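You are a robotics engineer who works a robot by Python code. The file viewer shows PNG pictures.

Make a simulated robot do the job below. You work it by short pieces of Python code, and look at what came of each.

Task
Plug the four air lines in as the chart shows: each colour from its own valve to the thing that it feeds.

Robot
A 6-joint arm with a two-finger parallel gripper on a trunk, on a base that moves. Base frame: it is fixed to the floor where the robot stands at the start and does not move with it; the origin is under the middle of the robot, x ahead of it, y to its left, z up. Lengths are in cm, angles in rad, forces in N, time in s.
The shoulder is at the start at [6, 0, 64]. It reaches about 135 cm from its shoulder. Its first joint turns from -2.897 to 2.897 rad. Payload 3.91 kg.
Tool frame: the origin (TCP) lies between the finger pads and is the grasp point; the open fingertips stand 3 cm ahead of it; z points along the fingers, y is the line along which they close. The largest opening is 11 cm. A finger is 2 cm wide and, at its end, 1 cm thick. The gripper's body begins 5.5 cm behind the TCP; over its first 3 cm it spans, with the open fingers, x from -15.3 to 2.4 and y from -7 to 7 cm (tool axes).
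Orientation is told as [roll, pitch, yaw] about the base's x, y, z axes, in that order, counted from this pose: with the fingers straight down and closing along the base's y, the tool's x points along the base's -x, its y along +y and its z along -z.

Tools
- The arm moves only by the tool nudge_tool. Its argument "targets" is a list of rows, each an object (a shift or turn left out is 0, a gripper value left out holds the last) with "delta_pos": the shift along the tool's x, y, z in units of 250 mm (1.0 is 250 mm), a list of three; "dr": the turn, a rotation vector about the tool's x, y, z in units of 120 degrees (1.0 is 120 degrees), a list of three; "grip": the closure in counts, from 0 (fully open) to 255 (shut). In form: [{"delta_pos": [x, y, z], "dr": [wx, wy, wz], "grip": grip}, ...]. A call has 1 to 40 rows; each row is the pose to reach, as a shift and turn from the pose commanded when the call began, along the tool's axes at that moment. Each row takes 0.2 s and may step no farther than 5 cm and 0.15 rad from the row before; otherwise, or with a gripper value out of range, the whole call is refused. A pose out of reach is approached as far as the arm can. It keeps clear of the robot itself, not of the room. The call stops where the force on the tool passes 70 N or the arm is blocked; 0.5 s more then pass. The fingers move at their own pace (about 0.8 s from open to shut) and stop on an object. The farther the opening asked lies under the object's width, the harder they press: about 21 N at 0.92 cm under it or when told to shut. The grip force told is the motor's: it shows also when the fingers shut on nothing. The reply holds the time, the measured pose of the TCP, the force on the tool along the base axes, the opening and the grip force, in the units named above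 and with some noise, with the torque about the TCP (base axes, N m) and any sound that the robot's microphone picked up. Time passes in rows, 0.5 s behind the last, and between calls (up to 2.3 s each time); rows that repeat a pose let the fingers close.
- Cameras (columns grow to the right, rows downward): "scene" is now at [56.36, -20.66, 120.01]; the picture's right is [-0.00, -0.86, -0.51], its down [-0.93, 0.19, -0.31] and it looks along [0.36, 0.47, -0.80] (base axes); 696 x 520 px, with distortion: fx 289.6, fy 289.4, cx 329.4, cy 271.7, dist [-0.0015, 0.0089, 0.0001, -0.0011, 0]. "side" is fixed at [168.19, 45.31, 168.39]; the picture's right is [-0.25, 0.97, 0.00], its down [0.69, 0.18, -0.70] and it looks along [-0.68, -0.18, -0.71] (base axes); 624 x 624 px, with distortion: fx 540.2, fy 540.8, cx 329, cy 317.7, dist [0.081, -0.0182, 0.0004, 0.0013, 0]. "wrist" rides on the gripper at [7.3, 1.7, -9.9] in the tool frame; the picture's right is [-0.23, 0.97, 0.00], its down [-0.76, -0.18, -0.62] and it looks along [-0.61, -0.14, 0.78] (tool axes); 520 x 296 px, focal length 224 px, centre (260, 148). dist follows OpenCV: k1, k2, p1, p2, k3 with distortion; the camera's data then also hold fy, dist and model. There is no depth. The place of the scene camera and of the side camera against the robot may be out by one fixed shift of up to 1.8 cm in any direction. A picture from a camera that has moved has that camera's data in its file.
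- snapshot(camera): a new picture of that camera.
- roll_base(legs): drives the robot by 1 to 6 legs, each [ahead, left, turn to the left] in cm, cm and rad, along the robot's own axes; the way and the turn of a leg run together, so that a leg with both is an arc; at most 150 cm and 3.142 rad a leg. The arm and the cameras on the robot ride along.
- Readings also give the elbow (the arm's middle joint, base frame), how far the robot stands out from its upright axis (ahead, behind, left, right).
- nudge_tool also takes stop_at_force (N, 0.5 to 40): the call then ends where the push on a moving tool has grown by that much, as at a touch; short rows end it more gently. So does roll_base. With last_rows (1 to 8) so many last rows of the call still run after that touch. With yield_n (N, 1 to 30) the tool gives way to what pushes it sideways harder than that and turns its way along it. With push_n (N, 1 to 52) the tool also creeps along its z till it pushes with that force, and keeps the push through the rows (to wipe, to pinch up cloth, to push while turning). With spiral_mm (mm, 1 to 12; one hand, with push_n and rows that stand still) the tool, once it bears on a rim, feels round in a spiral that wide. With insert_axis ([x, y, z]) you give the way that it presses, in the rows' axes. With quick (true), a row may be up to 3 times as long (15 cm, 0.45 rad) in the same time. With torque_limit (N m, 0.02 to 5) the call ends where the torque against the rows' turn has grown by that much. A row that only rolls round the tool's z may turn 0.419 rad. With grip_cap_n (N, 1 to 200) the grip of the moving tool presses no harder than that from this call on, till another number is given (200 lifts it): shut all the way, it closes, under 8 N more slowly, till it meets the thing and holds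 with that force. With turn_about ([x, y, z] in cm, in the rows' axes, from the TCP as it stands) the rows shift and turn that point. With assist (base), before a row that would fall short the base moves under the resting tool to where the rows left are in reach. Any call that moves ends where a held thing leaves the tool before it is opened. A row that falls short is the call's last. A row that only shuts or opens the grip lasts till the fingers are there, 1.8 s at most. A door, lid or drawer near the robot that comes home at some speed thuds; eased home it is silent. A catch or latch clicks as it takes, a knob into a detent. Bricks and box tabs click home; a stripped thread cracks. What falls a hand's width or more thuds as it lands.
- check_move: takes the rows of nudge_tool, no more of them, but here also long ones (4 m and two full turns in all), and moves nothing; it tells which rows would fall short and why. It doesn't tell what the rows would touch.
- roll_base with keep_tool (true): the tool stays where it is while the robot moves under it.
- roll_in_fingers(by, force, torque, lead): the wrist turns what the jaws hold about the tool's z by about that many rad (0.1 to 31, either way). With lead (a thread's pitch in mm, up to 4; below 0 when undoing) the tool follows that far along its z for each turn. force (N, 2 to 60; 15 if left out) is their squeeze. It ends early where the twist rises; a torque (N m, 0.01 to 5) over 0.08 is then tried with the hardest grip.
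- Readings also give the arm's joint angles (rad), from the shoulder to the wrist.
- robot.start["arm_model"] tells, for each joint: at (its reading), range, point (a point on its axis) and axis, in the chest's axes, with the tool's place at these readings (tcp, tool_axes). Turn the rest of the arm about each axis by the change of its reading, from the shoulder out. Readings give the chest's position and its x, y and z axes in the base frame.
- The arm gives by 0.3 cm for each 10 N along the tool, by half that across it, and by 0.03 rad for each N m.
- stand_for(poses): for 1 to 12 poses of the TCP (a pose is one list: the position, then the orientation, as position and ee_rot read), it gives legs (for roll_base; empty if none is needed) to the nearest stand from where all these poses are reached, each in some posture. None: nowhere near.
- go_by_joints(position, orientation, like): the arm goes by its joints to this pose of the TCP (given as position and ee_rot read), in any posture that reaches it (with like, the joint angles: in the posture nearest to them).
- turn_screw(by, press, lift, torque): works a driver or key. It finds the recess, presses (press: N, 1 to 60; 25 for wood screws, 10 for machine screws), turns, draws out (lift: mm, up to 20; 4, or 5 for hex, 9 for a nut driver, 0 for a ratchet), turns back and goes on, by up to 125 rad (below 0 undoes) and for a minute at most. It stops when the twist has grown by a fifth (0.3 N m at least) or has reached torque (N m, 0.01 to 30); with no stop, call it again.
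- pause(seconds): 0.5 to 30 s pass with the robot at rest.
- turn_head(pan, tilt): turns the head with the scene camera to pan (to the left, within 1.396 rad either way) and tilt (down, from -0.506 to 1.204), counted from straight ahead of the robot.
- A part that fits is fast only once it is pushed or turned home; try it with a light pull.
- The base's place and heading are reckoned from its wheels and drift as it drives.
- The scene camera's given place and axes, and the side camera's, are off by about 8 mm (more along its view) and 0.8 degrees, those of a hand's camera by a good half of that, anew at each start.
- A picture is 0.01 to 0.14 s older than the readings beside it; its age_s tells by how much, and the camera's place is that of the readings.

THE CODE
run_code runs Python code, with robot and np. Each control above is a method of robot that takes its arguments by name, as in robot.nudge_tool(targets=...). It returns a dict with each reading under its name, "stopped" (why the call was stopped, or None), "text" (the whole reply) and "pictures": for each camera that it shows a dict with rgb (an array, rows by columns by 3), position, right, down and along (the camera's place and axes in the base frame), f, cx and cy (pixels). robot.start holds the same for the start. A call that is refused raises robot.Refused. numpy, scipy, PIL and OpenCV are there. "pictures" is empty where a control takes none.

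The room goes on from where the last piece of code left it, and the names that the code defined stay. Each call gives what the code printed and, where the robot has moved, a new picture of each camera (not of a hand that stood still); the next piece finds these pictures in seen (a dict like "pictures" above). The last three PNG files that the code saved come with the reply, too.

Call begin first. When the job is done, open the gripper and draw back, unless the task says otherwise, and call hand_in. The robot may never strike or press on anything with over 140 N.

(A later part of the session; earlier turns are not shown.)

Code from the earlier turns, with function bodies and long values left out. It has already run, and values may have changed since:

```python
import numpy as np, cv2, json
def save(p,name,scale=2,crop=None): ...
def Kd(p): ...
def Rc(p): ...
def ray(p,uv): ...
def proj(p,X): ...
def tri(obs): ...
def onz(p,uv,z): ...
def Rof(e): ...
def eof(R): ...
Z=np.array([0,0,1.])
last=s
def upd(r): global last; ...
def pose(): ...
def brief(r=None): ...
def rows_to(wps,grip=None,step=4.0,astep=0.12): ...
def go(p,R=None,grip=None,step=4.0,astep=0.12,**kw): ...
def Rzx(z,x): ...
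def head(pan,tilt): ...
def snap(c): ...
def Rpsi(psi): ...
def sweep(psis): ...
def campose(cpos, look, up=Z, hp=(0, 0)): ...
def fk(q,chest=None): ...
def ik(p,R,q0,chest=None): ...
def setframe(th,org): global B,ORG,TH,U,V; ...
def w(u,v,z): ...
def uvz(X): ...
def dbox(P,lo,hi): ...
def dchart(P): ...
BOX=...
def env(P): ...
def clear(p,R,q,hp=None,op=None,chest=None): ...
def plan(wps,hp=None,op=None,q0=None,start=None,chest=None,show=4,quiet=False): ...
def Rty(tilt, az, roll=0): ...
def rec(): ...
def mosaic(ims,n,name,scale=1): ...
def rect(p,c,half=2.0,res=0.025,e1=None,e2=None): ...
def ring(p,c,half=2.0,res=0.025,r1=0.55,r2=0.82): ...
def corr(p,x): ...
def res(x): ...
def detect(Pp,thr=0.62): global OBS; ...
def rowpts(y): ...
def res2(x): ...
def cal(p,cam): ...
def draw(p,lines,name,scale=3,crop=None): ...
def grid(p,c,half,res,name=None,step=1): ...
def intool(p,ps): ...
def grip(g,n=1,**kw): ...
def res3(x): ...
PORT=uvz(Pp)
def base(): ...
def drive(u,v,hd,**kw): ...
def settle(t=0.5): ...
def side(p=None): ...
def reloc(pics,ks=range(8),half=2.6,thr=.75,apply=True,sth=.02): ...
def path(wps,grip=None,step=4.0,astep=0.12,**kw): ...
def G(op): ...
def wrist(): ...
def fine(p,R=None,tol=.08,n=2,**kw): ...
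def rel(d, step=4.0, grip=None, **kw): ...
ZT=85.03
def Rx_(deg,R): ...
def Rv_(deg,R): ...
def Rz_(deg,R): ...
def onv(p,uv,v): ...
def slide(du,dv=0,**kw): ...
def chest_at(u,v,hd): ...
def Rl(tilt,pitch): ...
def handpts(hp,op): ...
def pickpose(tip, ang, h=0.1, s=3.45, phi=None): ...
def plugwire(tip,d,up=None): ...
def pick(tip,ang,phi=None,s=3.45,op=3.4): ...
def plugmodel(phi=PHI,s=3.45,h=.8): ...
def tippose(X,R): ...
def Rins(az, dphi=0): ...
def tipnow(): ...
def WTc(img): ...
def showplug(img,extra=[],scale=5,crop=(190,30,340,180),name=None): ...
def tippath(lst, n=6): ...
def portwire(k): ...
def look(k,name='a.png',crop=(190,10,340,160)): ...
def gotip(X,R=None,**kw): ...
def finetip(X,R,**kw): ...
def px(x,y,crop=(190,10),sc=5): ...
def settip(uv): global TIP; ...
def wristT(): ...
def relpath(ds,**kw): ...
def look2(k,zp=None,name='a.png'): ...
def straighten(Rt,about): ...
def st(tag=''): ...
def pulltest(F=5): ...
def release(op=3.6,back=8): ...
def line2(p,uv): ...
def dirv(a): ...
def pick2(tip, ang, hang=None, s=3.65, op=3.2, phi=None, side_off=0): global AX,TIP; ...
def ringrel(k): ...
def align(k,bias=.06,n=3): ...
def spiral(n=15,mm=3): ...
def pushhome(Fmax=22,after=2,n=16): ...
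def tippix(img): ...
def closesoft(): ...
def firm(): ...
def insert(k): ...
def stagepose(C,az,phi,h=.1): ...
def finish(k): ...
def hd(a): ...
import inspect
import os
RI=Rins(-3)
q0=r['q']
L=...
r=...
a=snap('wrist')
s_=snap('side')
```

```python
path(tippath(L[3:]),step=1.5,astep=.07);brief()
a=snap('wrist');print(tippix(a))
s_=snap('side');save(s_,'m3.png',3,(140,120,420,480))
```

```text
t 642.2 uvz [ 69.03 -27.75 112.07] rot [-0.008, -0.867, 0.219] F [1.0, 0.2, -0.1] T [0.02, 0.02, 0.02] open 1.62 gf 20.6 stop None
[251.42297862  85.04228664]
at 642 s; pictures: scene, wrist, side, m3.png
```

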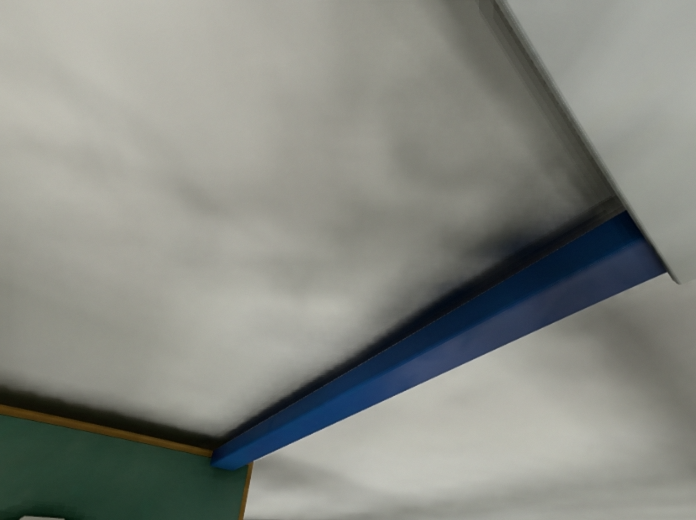

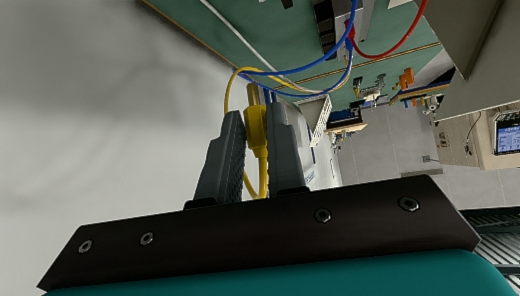

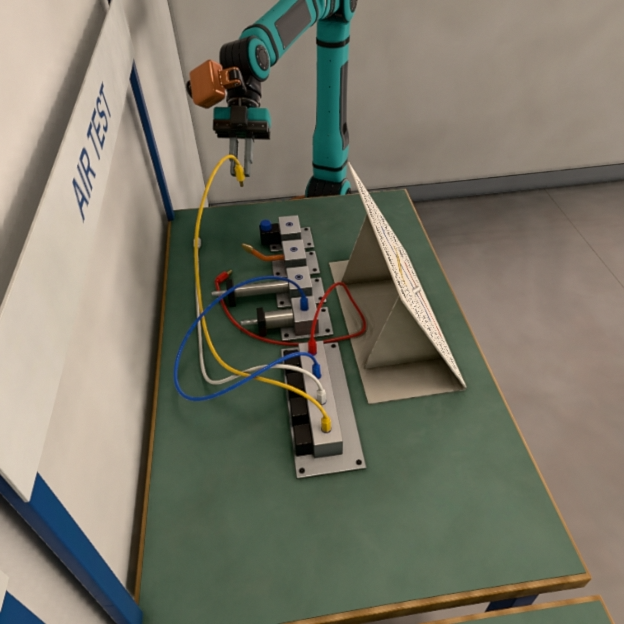

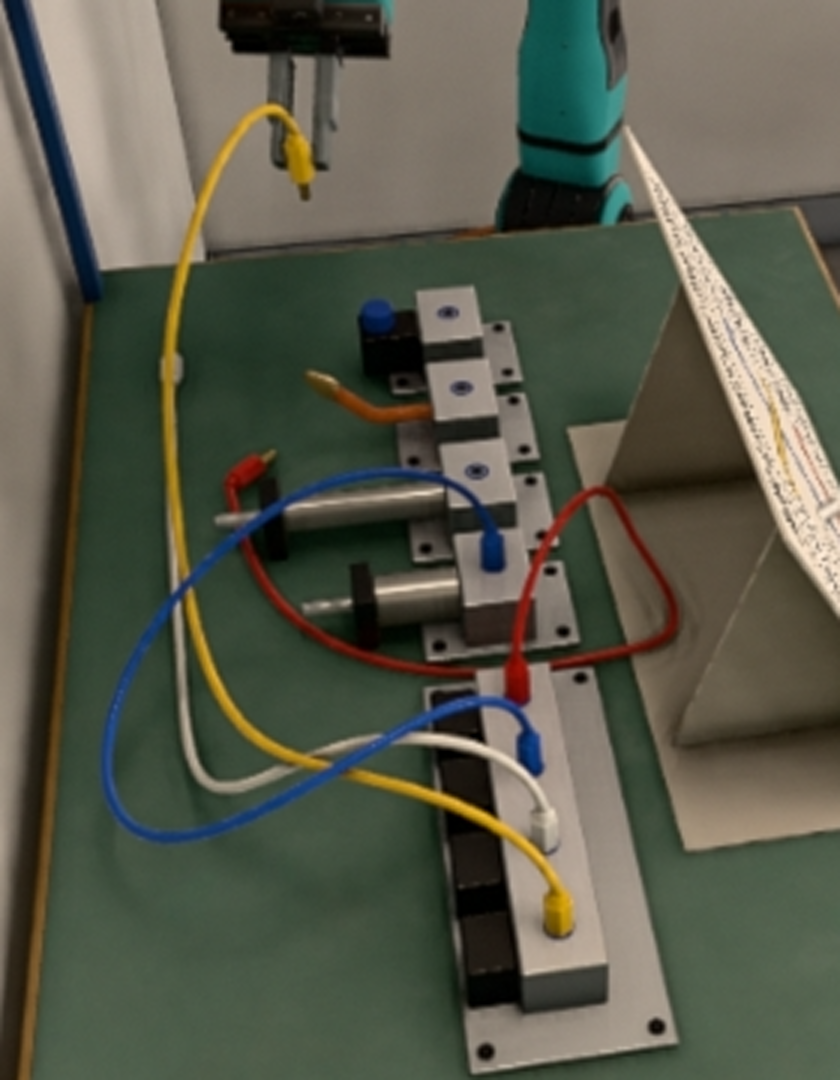

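```python
settip(np.array([251.6,84.6]))
RI=Rins(-9)
L2=[(w(77,-21.5,102),Rins(-10)),(w(*PORT[2])+3*Z,RI)]
wp=tippath(L2);r=plan(wp)
if r['min']>1.5:
    path(wp,step=1.5,astep=.07);brief();settle()
    finetip(w(*PORT[2])+.9*Z,RI,n=1);brief()
    print(ringrel(2));look2(2,name='m4.png')
    s_=snap('side');save(s_,'m3.png',3,(140,120,420,480))
```

```text
tip shift [-0.02 -0.04] [1.83 0.17 4.33]
 plan: lim 0.63 err 0.00 jump 0.04 [('fing-cons', 4.6), ('fing-long', 5.1), ('body-chart', 5.3), ('wcam-cons', 6.2)] q [ 0.1  -0.04  0.    1.93  0.25  0.39 -0.3 ]
t 646.4 uvz [ 79.37 -17.98  97.43] rot [-0.005, -0.876, 0.259] F [-0.2, -0.5, 0.2] T [0.03, 0.03, 0.0] open 1.62 gf 20.8 stop None
t 649.4 uvz [ 79.34 -18.18  95.23] rot [0.014, -0.872, 0.253] F [0.3, -0.4, -1.1] T [0.0, -0.02, -0.04] open 1.61 gf 20.8 stop None
ring [ 81.2  -18.12  90.05] score 0.92 ring-tip [-0.28  0.18 -0.99]
(array([-0.32850262,  0.04901738, -0.99150421]), 0.9190255999565125)
tip [ 81.48 -18.3   91.04] axis [ 0.001  0.009 -1.   ]
at 649 s; pictures: scene, wrist, side, m4.png, m3.png
```

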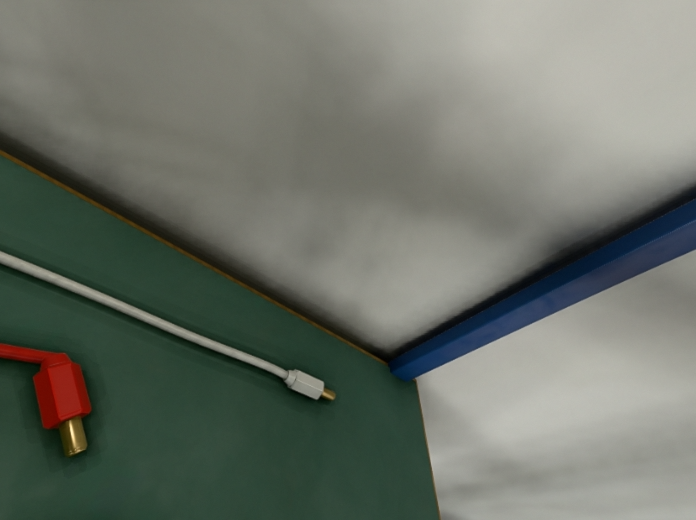

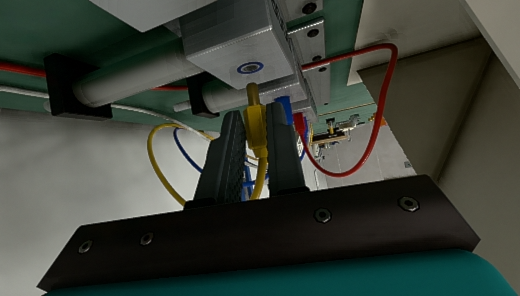

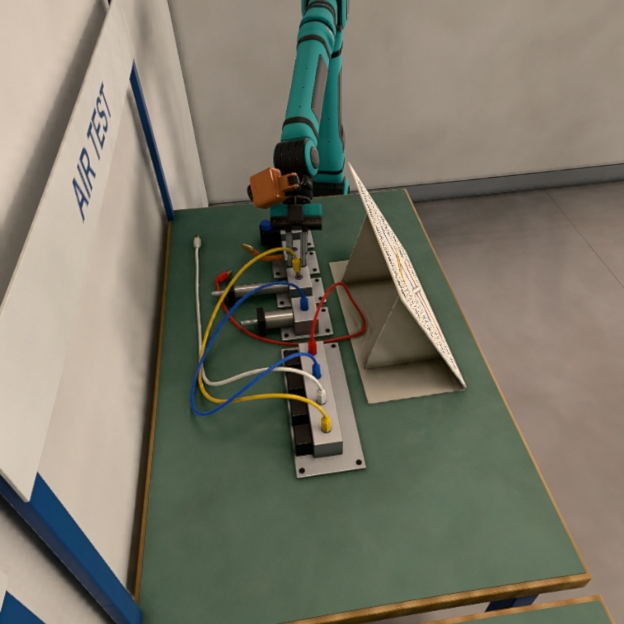

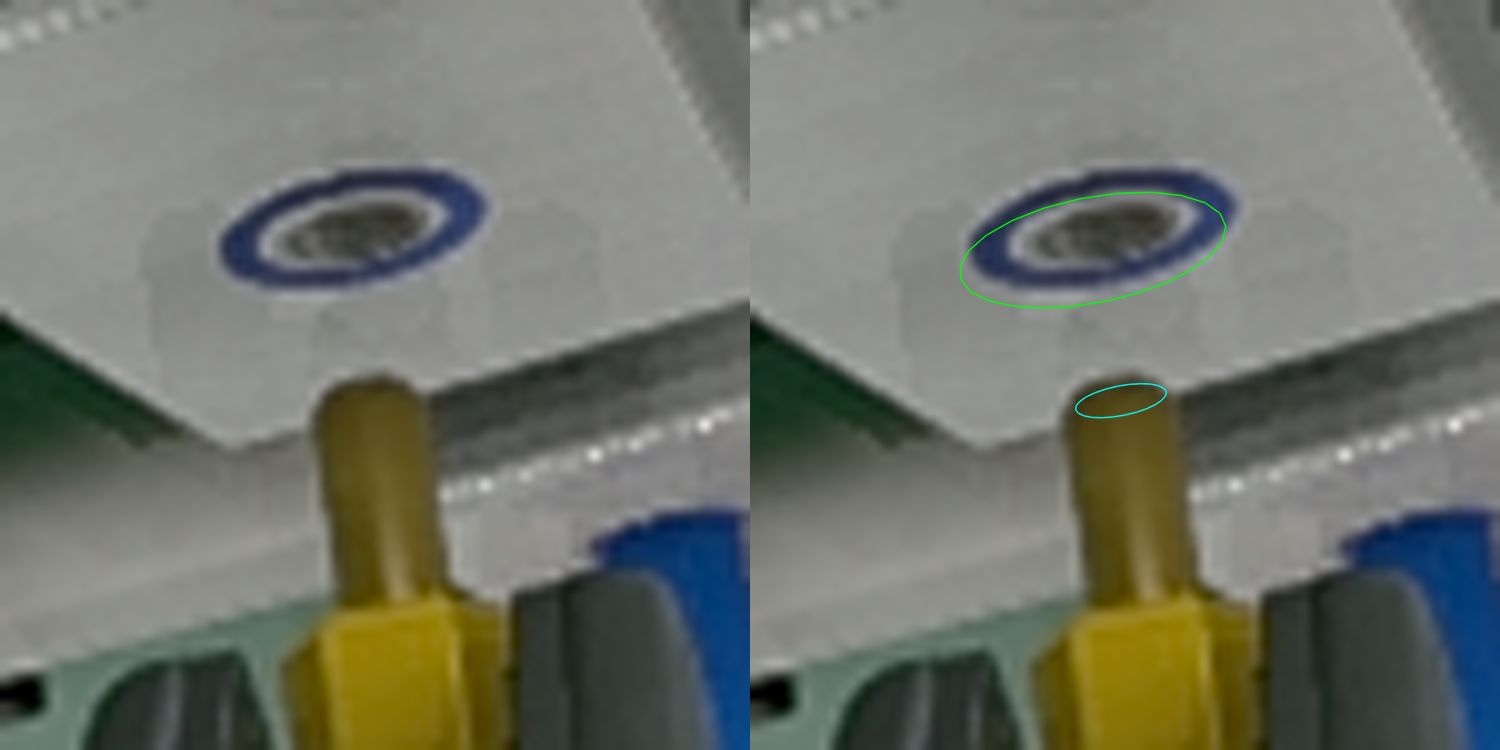

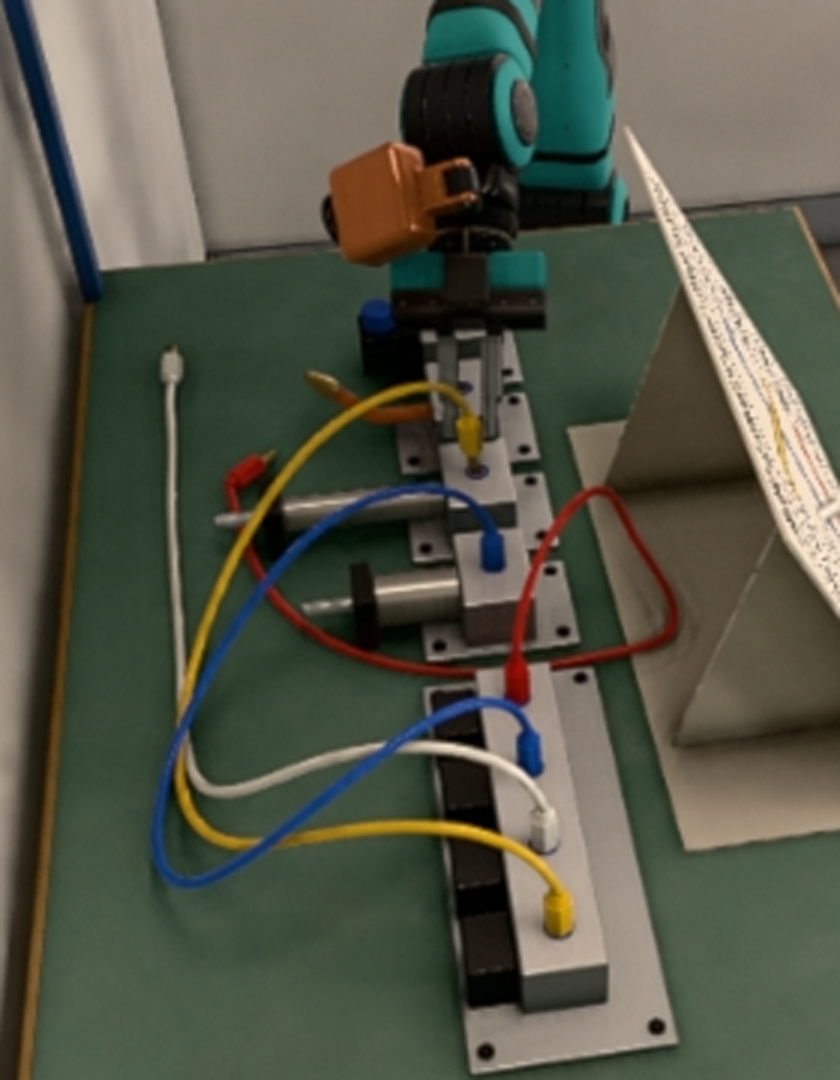

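```python
sc_red=snap('scene')
ok=insert(2);print(ok);brief()
```

```text
ring [ 81.2  -18.12  90.05] score 0.92 ring-tip [-0.28  0.18 -0.99]
ring [ 81.13 -18.1   90.05] score 0.91 ring-tip [ 0.01  0.01 -0.97]
down tip [ 81.31 -18.17  90.18] ax [-0.     0.008 -1.   ] F [ 0.8 -0.8  1.9] T [-0.03 -0.03 -0.03] op 1.61 [] stopped in row 13: the force on the tool
tip [ 81.31 -18.17  90.18] axis [-0.     0.008 -1.   ]
spiral tip [ 81.04 -17.92  88.92] ax [ 0.04   0.001 -0.999] F [ 0.1 -0.1  6.7] T [ 0.02 -0.04 -0.04] op 1.61 [] stopped in row 3: it sank and bears agai
['the tool went since the first touch: [-0.33, 0.15, -1.32]', 'stopped in row 3: it sank and bears again, or is held from two sides; the commanded pose is now the measured one']
straight tip [ 81.13 -18.08  88.93] ax [ 0.008 -0.003 -1.   ] F [ 1.8 -2.1  2.2] T [-0.05 -0.16 -0.08] op 1.61 [] 
push tip [ 81.13 -18.09  88.93] ax [ 0.012 -0.002 -1.   ] F [ 3.3 -0.4  4.5] T [-0.02 -0.23  0.02] op 1.61 [] 
push tip [ 81.12 -18.09  88.92] ax [ 0.01  -0.002 -1.   ] F [1.6 1.  6.8] T [ 0.02 -0.24  0.05] op 1.61 [] 
push tip [ 81.12 -18.09  88.92] ax [ 0.008 -0.    -1.   ] F [ 1.4  2.8 11.6] T [ 0.08 -0.34  0.08] op 1.61 [] 
push tip [ 81.12 -18.04  88.99] ax [ 0.008 -0.004 -1.   ] F [-1.   0.7 12.7] T [ 0.02 -0.22  0.01] op 1.61 [] 
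push SNAP tip [ 81.02 -17.99  88.6 ] ax [ 0.004 -0.003 -1.   ] F [-2.   0.1 10.4] T [-0.04 -0.18 -0.03] op 1.61 [] 
push tip [ 81.06 -18.04  88.5 ] ax [ 0.01  -0.003 -1.   ] F [-1.7  0.4 13.9] T [-0.01 -0.32 -0.02] op 1.61 [] 
push tip [ 81.06 -18.04  88.5 ] ax [ 0.011 -0.004 -1.   ] F [-1.4  0.2 15.9] T [-0.04 -0.36  0.  ] op 1.61 [] 
tip [ 81.06 -18.04  88.5 ] axis [ 0.011 -0.004 -1.   ]
pulled tip [ 81.04 -18.04  88.51] ax [-0.008 -0.003 -1.   ] F [-0.9 -1.6 -7.1] T [-0.03  0.16 -0.07] op 1.61 [] 
eased tip [ 81.04 -18.04  88.51] ax [ 0.001 -0.003 -1.   ] F [ 0.6 -0.8  2.4] T [-0.02 -0.1  -0.03] op 1.61 [] 
True
t 677.5 uvz [ 78.9  -17.86  92.7 ] rot [-0.005, -0.874, 0.265] F [0.8, -1.0, 2.7] T [0.02, -0.1, -0.03] open 1.61 gf 20.7 stop None
at 678 s; pictures: scene, wrist, side, a.png, b.png
```

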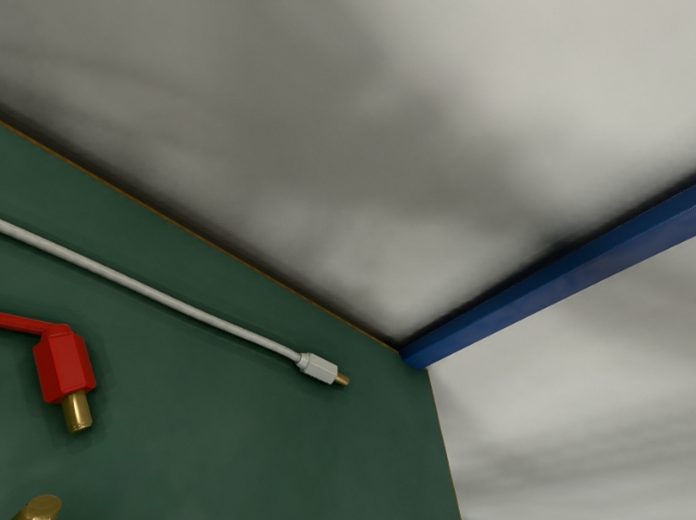

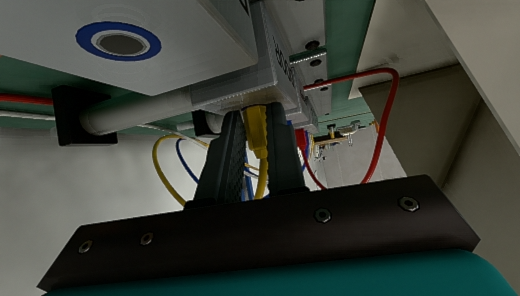

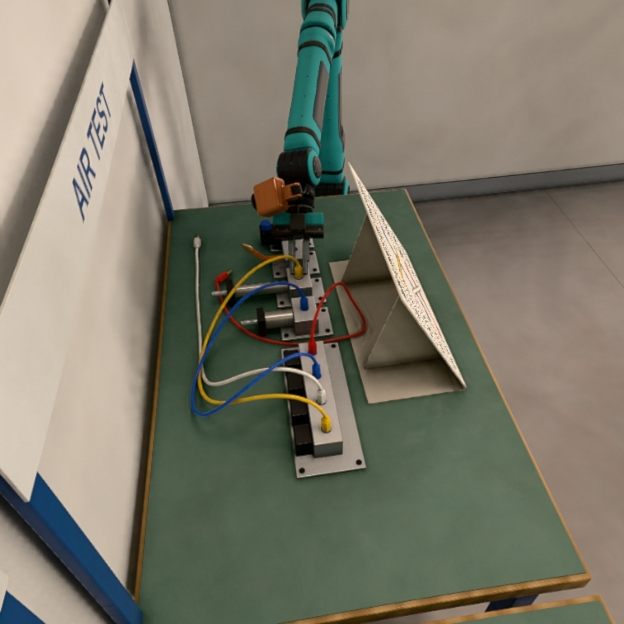

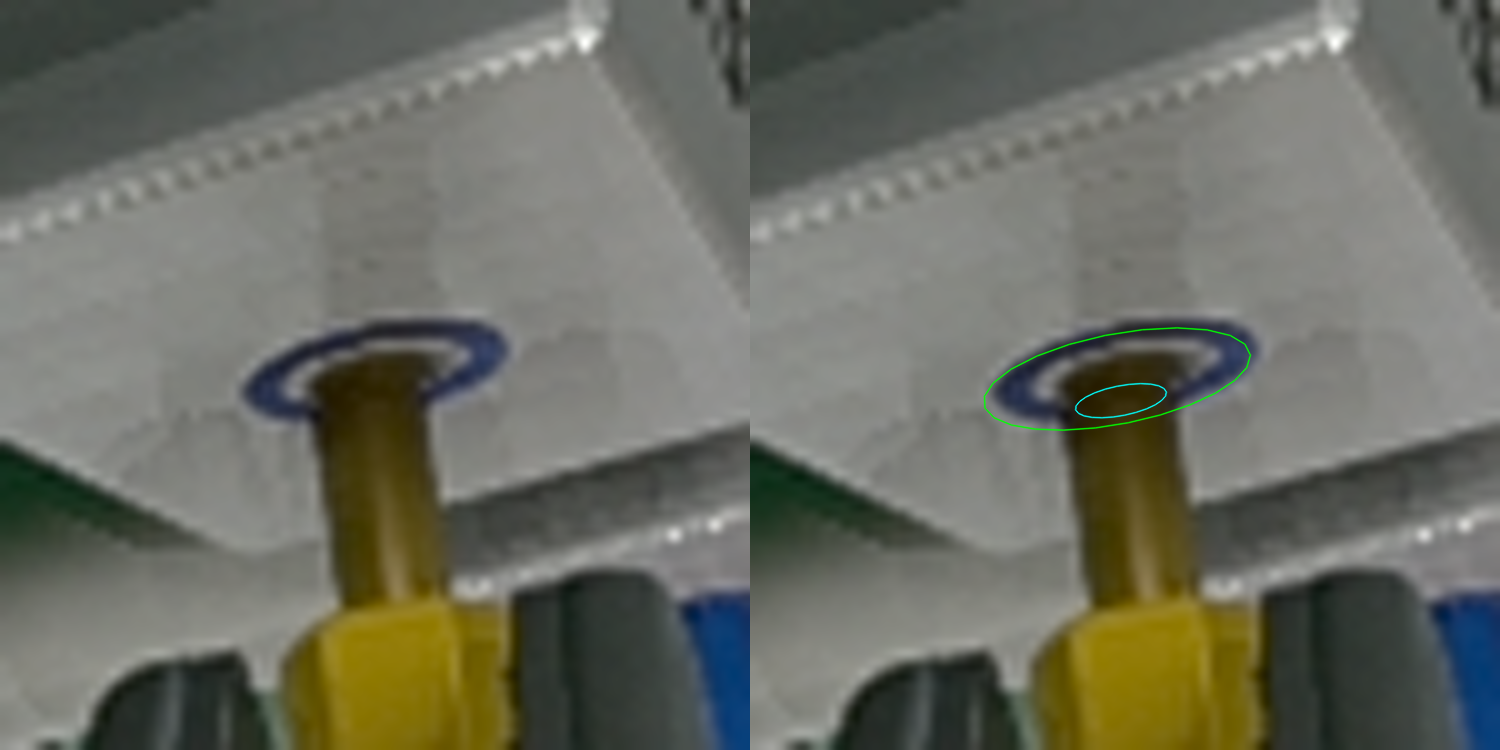

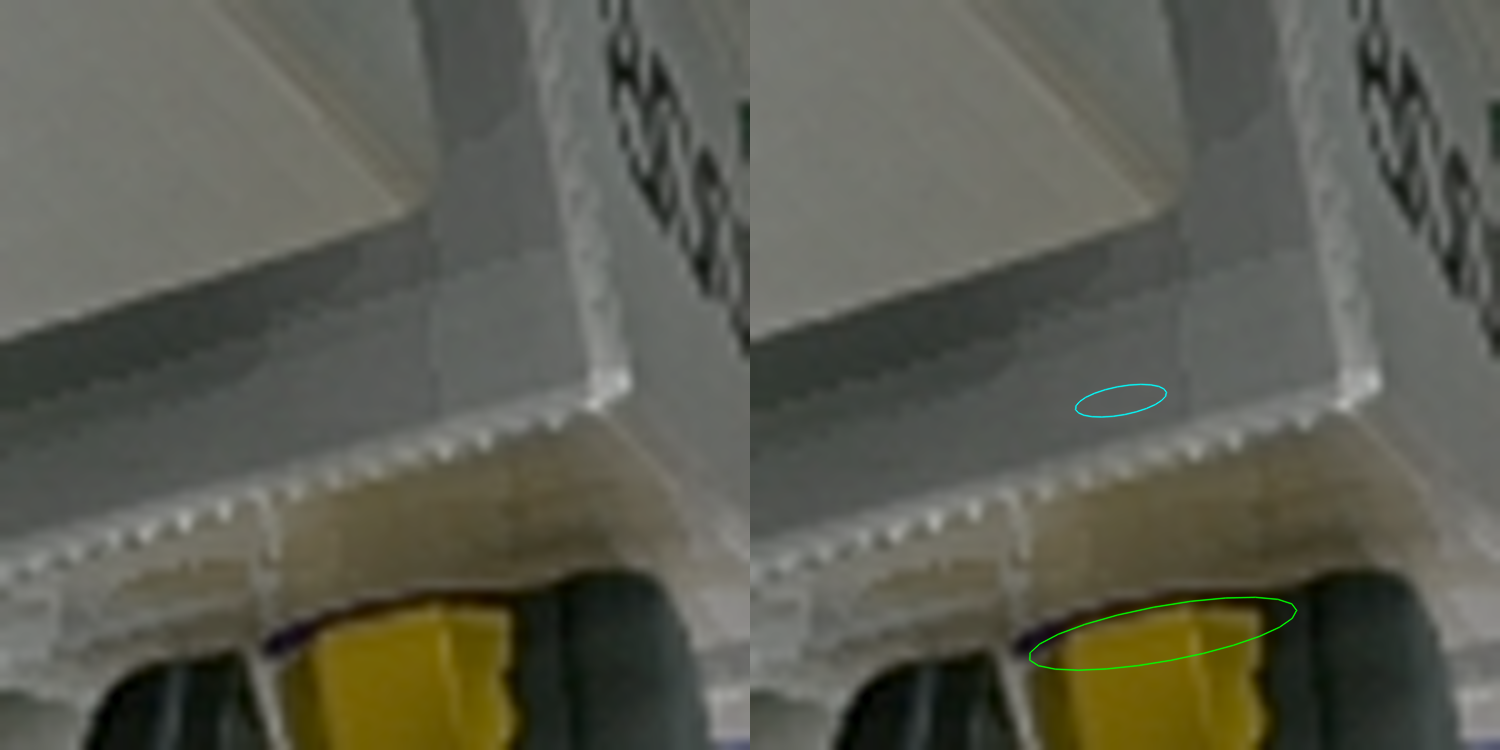

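```python
sc_red2=snap('scene')
release()
save(sc_red2,'m3.png',6,(0,280,150,460))
```

```text
t 680.1 uvz [ 72.86 -16.94  98.69] rot [0.008, -0.872, 0.253] F [-0.3, 0.5, 0.2] T [0.01, -0.01, 0.0] open 3.58 gf 0.1 stop None
at 680 s; pictures: scene, wrist, side, m3.png
```

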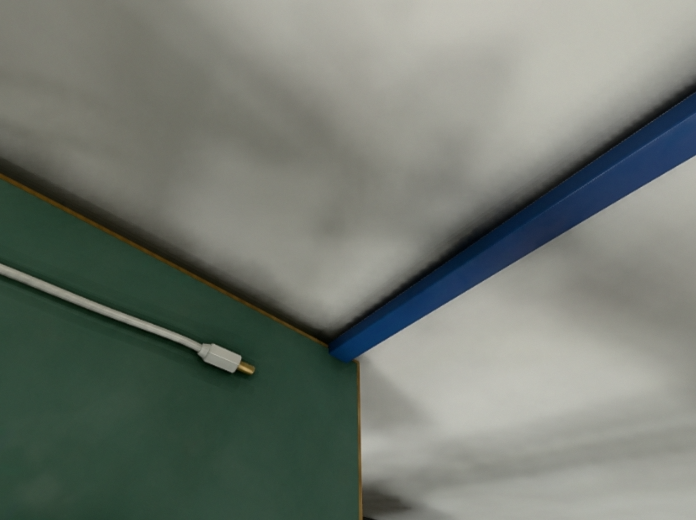

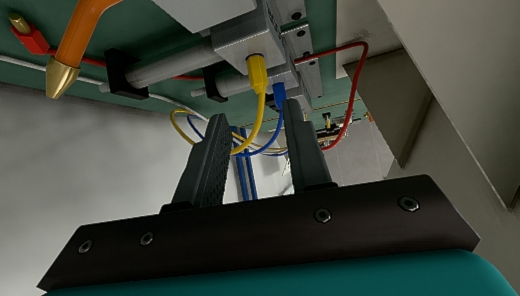

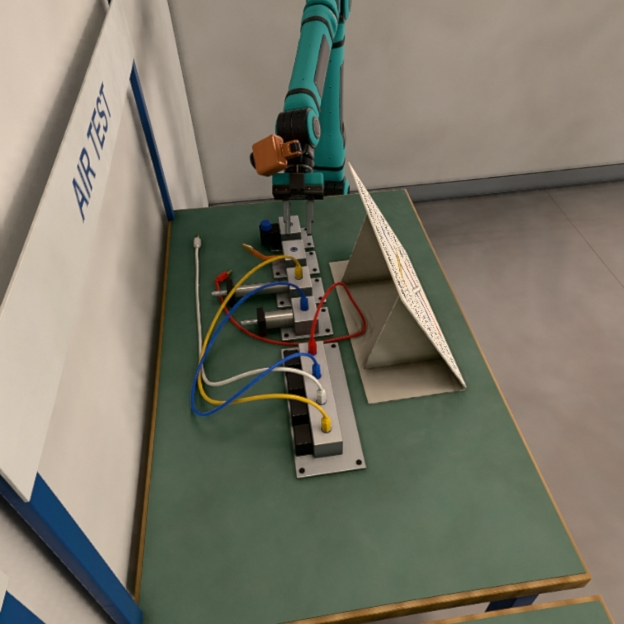

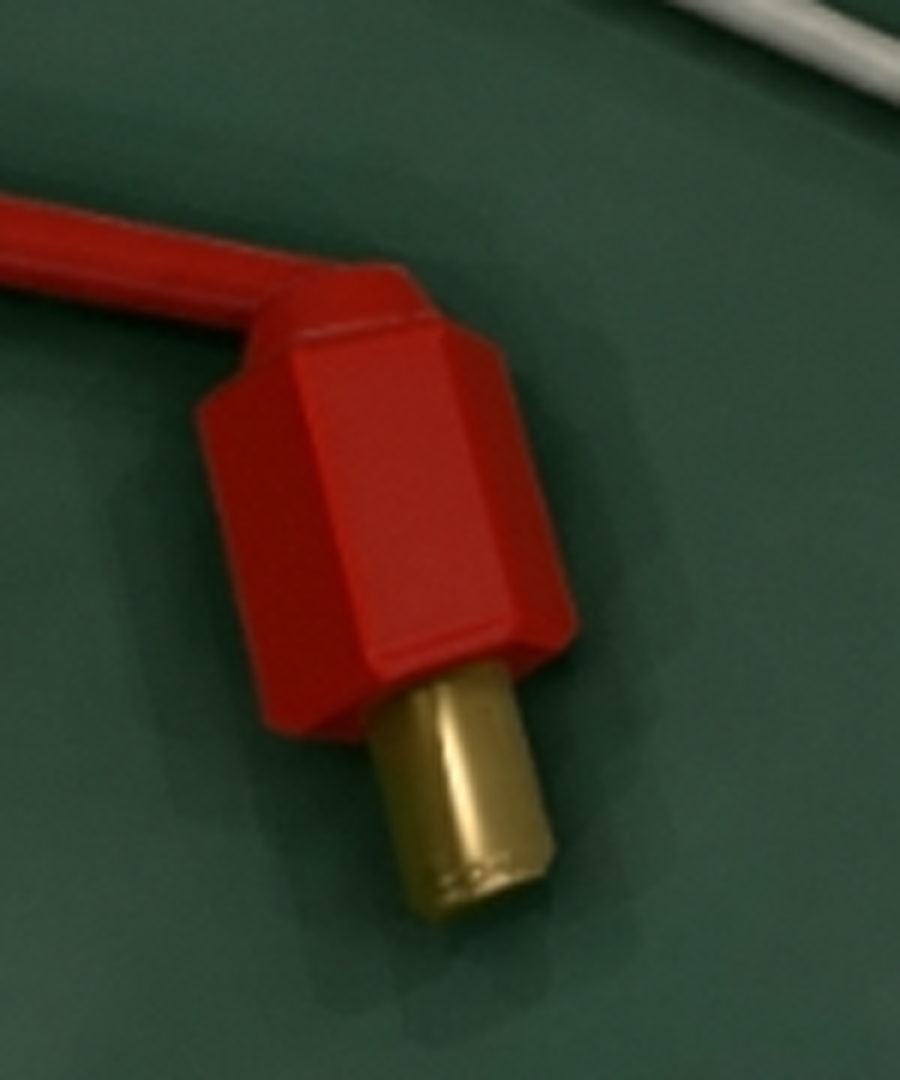

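```python
grid(cal(sc_red2,'scene'),w(73,-36,85.8),7,.0175,'m3.png')
grid(cal(seen['wrist'],'wrist'),w(75,-36,85.8),10,.025,'m4.png')
```

```text
at 680 s; pictures: m3.png, m4.png
```

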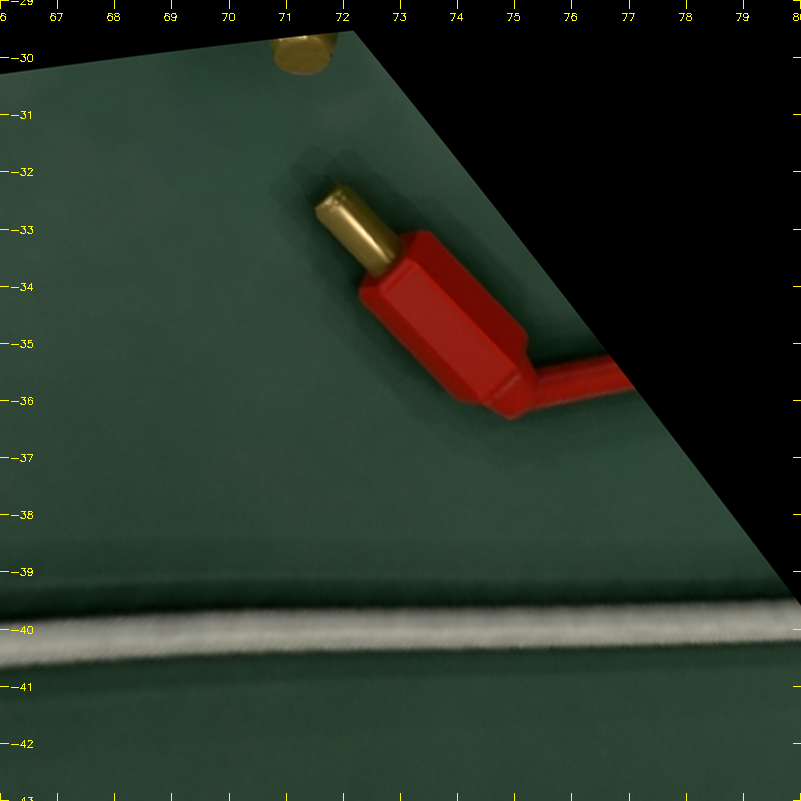

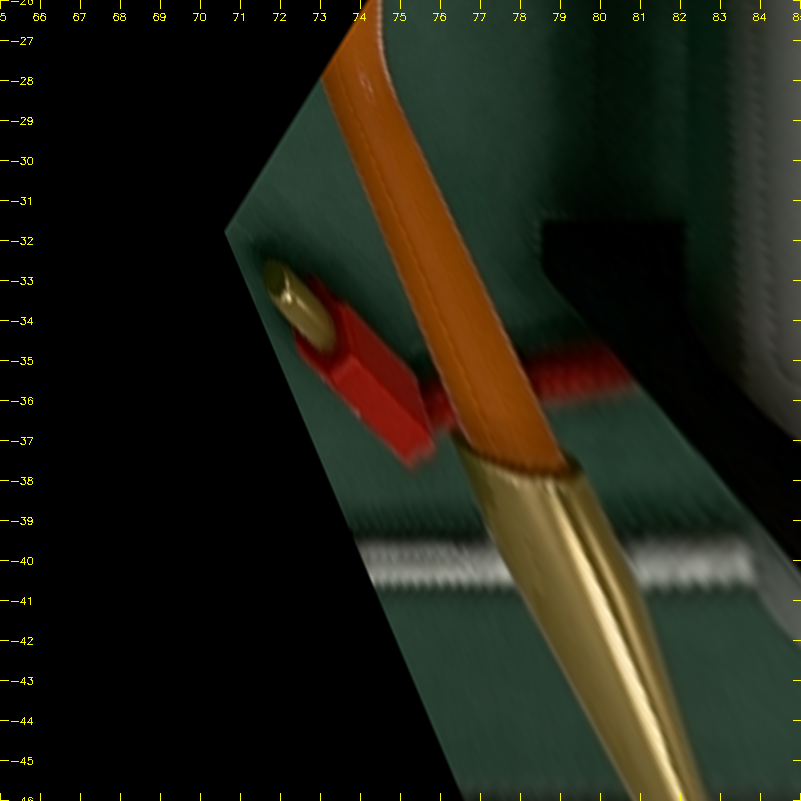

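```python
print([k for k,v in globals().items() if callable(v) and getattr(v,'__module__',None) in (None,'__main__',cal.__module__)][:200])
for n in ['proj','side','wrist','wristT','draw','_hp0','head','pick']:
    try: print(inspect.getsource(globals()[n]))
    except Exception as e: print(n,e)
save(seen['wrist'],'m3.png',5,(130,40,380,210));save(seen['side'],'m4.png',5,(170,230,380,440))
```

```text
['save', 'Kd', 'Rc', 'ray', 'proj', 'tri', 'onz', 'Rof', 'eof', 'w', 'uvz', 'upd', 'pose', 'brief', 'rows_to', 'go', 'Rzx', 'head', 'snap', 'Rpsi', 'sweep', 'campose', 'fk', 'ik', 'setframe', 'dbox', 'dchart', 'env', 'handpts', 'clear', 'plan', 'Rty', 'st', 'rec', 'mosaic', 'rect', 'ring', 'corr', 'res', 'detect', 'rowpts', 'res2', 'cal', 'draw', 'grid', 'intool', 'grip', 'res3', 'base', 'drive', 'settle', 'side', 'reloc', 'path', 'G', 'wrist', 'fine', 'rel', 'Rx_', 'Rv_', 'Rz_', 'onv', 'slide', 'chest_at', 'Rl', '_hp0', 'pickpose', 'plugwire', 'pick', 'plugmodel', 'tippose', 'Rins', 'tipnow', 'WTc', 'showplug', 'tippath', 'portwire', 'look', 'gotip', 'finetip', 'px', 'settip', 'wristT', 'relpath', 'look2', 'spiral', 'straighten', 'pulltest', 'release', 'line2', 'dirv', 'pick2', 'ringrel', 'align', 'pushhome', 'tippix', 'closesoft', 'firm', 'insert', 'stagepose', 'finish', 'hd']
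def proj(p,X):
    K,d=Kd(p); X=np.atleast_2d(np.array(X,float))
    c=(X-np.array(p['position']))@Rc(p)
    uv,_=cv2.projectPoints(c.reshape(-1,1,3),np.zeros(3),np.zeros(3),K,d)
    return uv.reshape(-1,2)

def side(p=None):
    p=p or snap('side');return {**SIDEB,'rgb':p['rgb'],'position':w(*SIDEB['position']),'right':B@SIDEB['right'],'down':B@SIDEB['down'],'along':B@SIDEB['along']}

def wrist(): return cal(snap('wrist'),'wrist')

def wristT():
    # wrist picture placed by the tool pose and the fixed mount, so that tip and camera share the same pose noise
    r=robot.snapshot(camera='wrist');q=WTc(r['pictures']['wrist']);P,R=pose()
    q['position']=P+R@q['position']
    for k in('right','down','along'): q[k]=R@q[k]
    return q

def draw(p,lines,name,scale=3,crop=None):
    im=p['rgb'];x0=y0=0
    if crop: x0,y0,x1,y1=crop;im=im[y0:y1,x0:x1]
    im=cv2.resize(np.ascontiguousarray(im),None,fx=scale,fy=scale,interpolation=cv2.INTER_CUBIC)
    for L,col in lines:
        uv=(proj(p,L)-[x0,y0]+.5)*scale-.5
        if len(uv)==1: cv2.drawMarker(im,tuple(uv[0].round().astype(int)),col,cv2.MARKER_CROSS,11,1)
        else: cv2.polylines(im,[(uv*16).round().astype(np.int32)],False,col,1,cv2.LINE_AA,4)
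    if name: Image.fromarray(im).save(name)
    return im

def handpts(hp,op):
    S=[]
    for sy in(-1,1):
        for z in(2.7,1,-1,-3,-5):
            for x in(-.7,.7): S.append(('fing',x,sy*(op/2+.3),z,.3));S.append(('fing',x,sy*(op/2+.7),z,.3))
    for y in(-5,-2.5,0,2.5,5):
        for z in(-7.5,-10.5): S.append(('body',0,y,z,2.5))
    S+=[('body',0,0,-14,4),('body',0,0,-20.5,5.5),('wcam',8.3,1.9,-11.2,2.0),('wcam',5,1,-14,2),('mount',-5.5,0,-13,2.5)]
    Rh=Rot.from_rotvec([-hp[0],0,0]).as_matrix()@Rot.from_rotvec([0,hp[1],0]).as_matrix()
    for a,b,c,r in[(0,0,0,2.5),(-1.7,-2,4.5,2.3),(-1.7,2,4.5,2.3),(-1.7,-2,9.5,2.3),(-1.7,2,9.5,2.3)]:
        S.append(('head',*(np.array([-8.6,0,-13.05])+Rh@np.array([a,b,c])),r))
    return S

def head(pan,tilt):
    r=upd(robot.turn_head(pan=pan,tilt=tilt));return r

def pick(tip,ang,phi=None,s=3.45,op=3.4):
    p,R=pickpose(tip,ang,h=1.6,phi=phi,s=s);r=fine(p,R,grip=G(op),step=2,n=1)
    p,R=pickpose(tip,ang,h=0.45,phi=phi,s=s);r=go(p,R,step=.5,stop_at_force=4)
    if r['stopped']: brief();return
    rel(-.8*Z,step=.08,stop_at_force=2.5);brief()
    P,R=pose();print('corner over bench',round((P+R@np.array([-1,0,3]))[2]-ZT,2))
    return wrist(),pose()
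at 680 s; pictures: m3.png, m4.png
```

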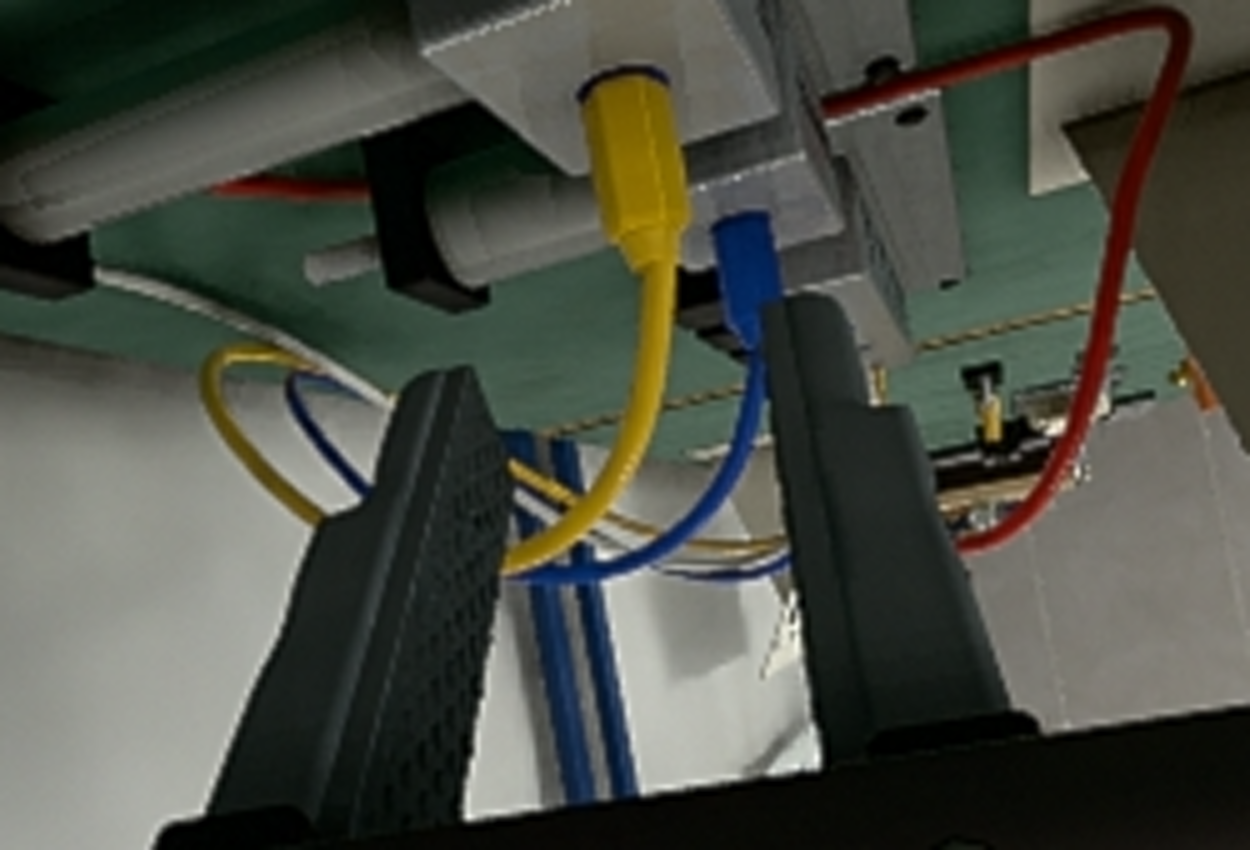

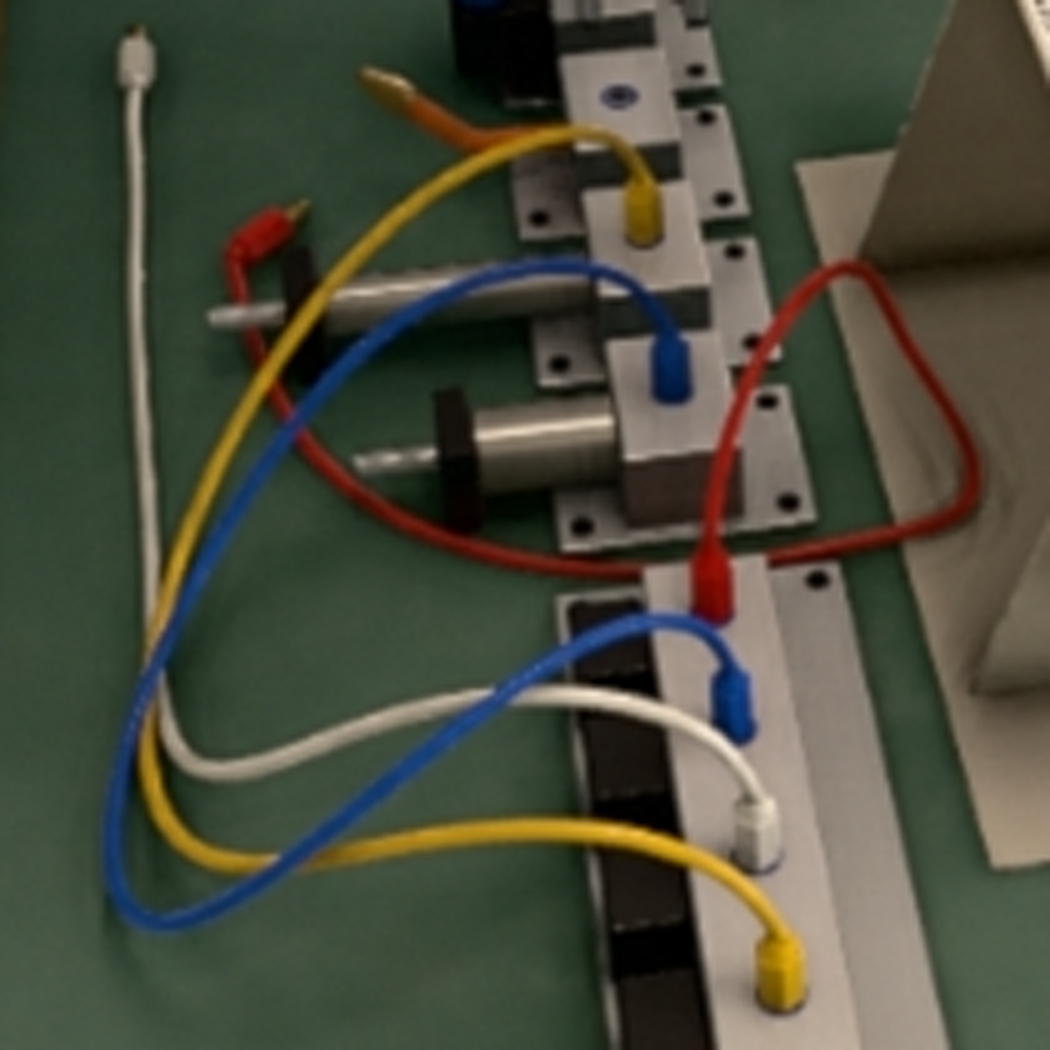

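```python
pw=cal(seen['wrist'],'wrist');ps=side(seen['side'])
def dens(P,n=20):
    P=np.array(P,float);return np.concatenate([P[i]+(P[i+1]-P[i])*np.linspace(0,1,n,endpoint=False)[:,None] for i in range(len(P)-1)])
Wy=(dens([(655,270),(650,380),(625,470),(570,535),(510,562),(420,560),(320,515),(255,465),(215,405),(210,370),(240,352),(290,358)])+.5)/5-.5+[130,40]
Sy=(np.array([(640,180),(620,145),(580,133),(520,145),(450,178),(390,225),(330,290),(275,365),(230,440),(195,520),(165,600),(148,680),(148,760)])+.5)/5-.5+[170,230]
for s_ in Sy:
    d=np.ravel(ray(ps,s_))[-3:];o=np.array(ps['position']);t=np.arange(70,140,.2);X=o+t[:,None]*d/np.linalg.norm(d);X=X[(X[:,2]>85)&(uvz(X)[:,0]>76)]
    uv=proj(pw,X);e=np.linalg.norm(uv[:,None]-Wy[None],axis=2).min(1)
    loc=[i for i in range(1,len(e)-1) if e[i]<=e[i-1] and e[i]<e[i+1] and e[i]<2.5]
    print([uvz(X[i]).round(1).tolist() for i in loc])
```

```text
[[82.3, -18.4, 93.6]]
[[82.5, -19.1, 95.8]]
[[83.4, -20.8, 97.4]]
[[84.7, -23.4, 98.1]]
[[85.7, -26.4, 97.6], [80.3, -26.5, 93.2]]
[[86.5, -29.0, 96.1], [82.8, -29.2, 93.0]]
[[88.4, -31.7, 94.7], [88.1, -31.7, 94.4], [86.9, -31.8, 93.4]]
[[91.7, -34.1, 94.0], [90.3, -34.3, 92.6]]
[[96.5, -35.8, 94.7], [92.2, -36.4, 90.6]]
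[[100.9, -37.1, 95.1], [94.8, -38.1, 88.9]]
[[105.4, -38.0, 95.9], [105.2, -38.0, 95.7], [97.8, -39.5, 87.6]]
[[109.2, -38.5, 96.2], [101.3, -40.2, 87.0]]
[[113.0, -38.4, 96.4]]
at 680 s; pictures: none, as the robot has not moved
```

```python
YARC=dens([(81.5,-18.3,90),(82.3,-18.4,93.6),(83.4,-20.8,97.4),(84.7,-23.4,98.1),(86.5,-29,96.1),(88.4,-31.7,94.6),(90.3,-34.3,92.6),(92.2,-36.4,90.6),(94.8,-38.1,88.9),(97.8,-39.5,87.6),(101,-40,87)],5)
ARCS={'yellow':YARC}
def env(P):
    P=uvz(P);D={k:dbox(P,*v) for k,v in BOX.items()};D['chart']=dchart(P)
    for k,A in ARCS.items(): D[k]=np.linalg.norm(P[:,None]-A[None],axis=2).min(1)-.5
    return D
BOX.pop('blueG',None);BOX['blueG']=([90.5,-36,90],[102,-17.3,100])
def spose(C,tilt,az,h=.15):
    # finger end over C; lowest corner h above the bench
    R=Rty(tilt,az);sg=1 if tilt>0 else -1
    low=R@np.array([sg,0,3.]);mid=R@np.array([.5*sg*min(1,abs(tilt)/20),0,2.4])
    p=w(C[0],C[1],ZT+h)-mid*[1,1,0]-low*[0,0,1];return p,R
CR=(73.8,-34.5);qq=np.array(last['joint angles'])
for az in(-46,-35,-25,-15):
    for t in(-15,0,10,20,30):
        p,R=spose(CR,t,az);q,e=ik(p,R,qq)
        c=clear(p,R,q,op=3.0);o=sorted([(d,k) for k,d in c.items() if k!=('fing','table')])[:4]
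        print(az,t,round(e,2),[(a+'-'+b,round(float(d),1)) for d,(a,b) in o],q.round(2))
```

```text
-46 -15 0.0 [('head-wall', 1.0), ('fing-nozzle', 3.0), ('fing-long', 3.1), ('body-long', 3.5)] [0.33 0.32 0.   1.52 0.07 1.55 0.28]
-46 0 0.0 [('body-nozzle', 2.3), ('fing-nozzle', 2.8), ('fing-long', 3.5), ('head-wall', 3.7)] [0.31 0.23 0.   1.64 0.   1.27 0.31]
-46 10 0.0 [('body-nozzle', 1.3), ('fing-nozzle', 1.8), ('fing-long', 3.3), ('wcam-nozzle', 3.8)] [ 0.29  0.18  0.    1.72 -0.06  1.08  0.35]
-46 20 0.0 [('body-nozzle', 0.4), ('fing-nozzle', 0.8), ('wcam-nozzle', 3.0), ('fing-long', 3.2)] [ 0.28  0.12  0.    1.8  -0.15  0.89  0.42]
-46 30 0.0 [('body-nozzle', -0.5), ('fing-nozzle', -0.2), ('wcam-knob', 1.3), ('wcam-cons', 2.7)] [ 0.26  0.08  0.    1.89 -0.28  0.7   0.54]
-35 -15 0.0 [('head-wall', 1.0), ('fing-nozzle', 2.6), ('fing-long', 3.2), ('body-long', 3.6)] [0.32 0.33 0.   1.52 0.03 1.56 0.11]
-35 0 0.0 [('body-nozzle', 2.0), ('fing-nozzle', 2.4), ('head-wall', 3.2), ('fing-long', 3.8)] [0.31 0.23 0.   1.64 0.   1.27 0.12]
-35 10 0.0 [('body-nozzle', 1.0), ('fing-nozzle', 1.4), ('fing-long', 3.5), ('wcam-nozzle', 4.6)] [ 0.3   0.17  0.    1.72 -0.02  1.08  0.14]
-35 20 0.0 [('body-nozzle', 0.1), ('fing-nozzle', 0.4), ('wcam-knob', 2.9), ('fing-long', 3.3)] [ 0.3   0.12  0.    1.8  -0.06  0.87  0.16]
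-35 30 0.0 [('body-nozzle', -0.5), ('fing-nozzle', -0.5), ('wcam-knob', 0.5), ('mount-nozzle', 2.9)] [ 0.29  0.07  0.    1.9  -0.11  0.66  0.21]
-25 -15 0.0 [('head-wall', 1.5), ('fing-nozzle', 2.3), ('body-nozzle', 3.4), ('fing-long', 3.4)] [ 0.31  0.33  0.    1.52 -0.01  1.56 -0.05]
-25 0 0.0 [('body-nozzle', 1.6), ('fing-nozzle', 2.0), ('head-wall', 3.1), ('fing-long', 4.0)] [ 0.31  0.23  0.    1.64  0.    1.27 -0.06]
-25 10 0.0 [('body-nozzle', 0.8), ('fing-nozzle', 1.1), ('fing-long', 3.8), ('head-wall', 4.3)] [ 0.31  0.17  0.    1.72  0.01  1.07 -0.06]
-25 20 0.0 [('body-nozzle', 0.1), ('fing-nozzle', 0.4), ('wcam-knob', 3.0), ('fing-long', 3.6)] [ 0.32  0.12  0.    1.81  0.03  0.87 -0.08]
-25 30 0.0 [('body-nozzle', -0.5), ('fing-nozzle', -0.1), ('wcam-knob', 0.7), ('mount-nozzle', 3.0)] [ 0.32  0.07  0.    1.9   0.05  0.66 -0.1 ]
-15 -15 0.0 [('fing-nozzle', 2.0), ('head-wall', 2.4), ('head-blueG', 2.9), ('body-nozzle', 3.0)] [ 0.29  0.33  0.    1.52 -0.05  1.55 -0.21]
-15 0 0.0 [('body-nozzle', 1.4), ('fing-nozzle', 1.7), ('head-wall', 3.4), ('fing-long', 4.4)] [ 0.31  0.23  0.    1.64  0.    1.27 -0.23]
-15 10 0.0 [('body-nozzle', 0.6), ('fing-nozzle', 1.0), ('fing-long', 4.1), ('head-wall', 4.1)] [ 0.32  0.18  0.    1.72  0.05  1.08 -0.26]
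-15 20 0.01 [('body-nozzle', 0.1), ('fing-nozzle', 0.7), ('mount-nozzle', 3.8), ('fing-long', 3.8)] [ 0.34  0.12  0.    1.8   0.11  0.88 -0.31]
-15 30 0.0 [('body-nozzle', -0.5), ('fing-nozzle', 0.4), ('wcam-knob', 2.0), ('mount-nozzle', 3.1)] [ 0.35  0.07  0.    1.89  0.21  0.68 -0.4 ]
at 680 s; pictures: none, as the robot has not moved
```

```python
save(robot.start['pictures']['side'],'m3.png',4,(140,180,500,470))
fs=sorted(os.listdir('pics'));print(len(fs),fs[:10],fs[-5:])
```

```text
828 ['000_scene.json', '000_scene.png', '000_side.json', '000_side.png', '000_wrist.json', '000_wrist.png', '001_scene.json', '001_scene.png', '001_side.json', '001_side.png'] ['808_scene.png', '808_side.json', '808_side.png', '808_wrist.json', '808_wrist.png']
at 680 s; pictures: m3.png
```

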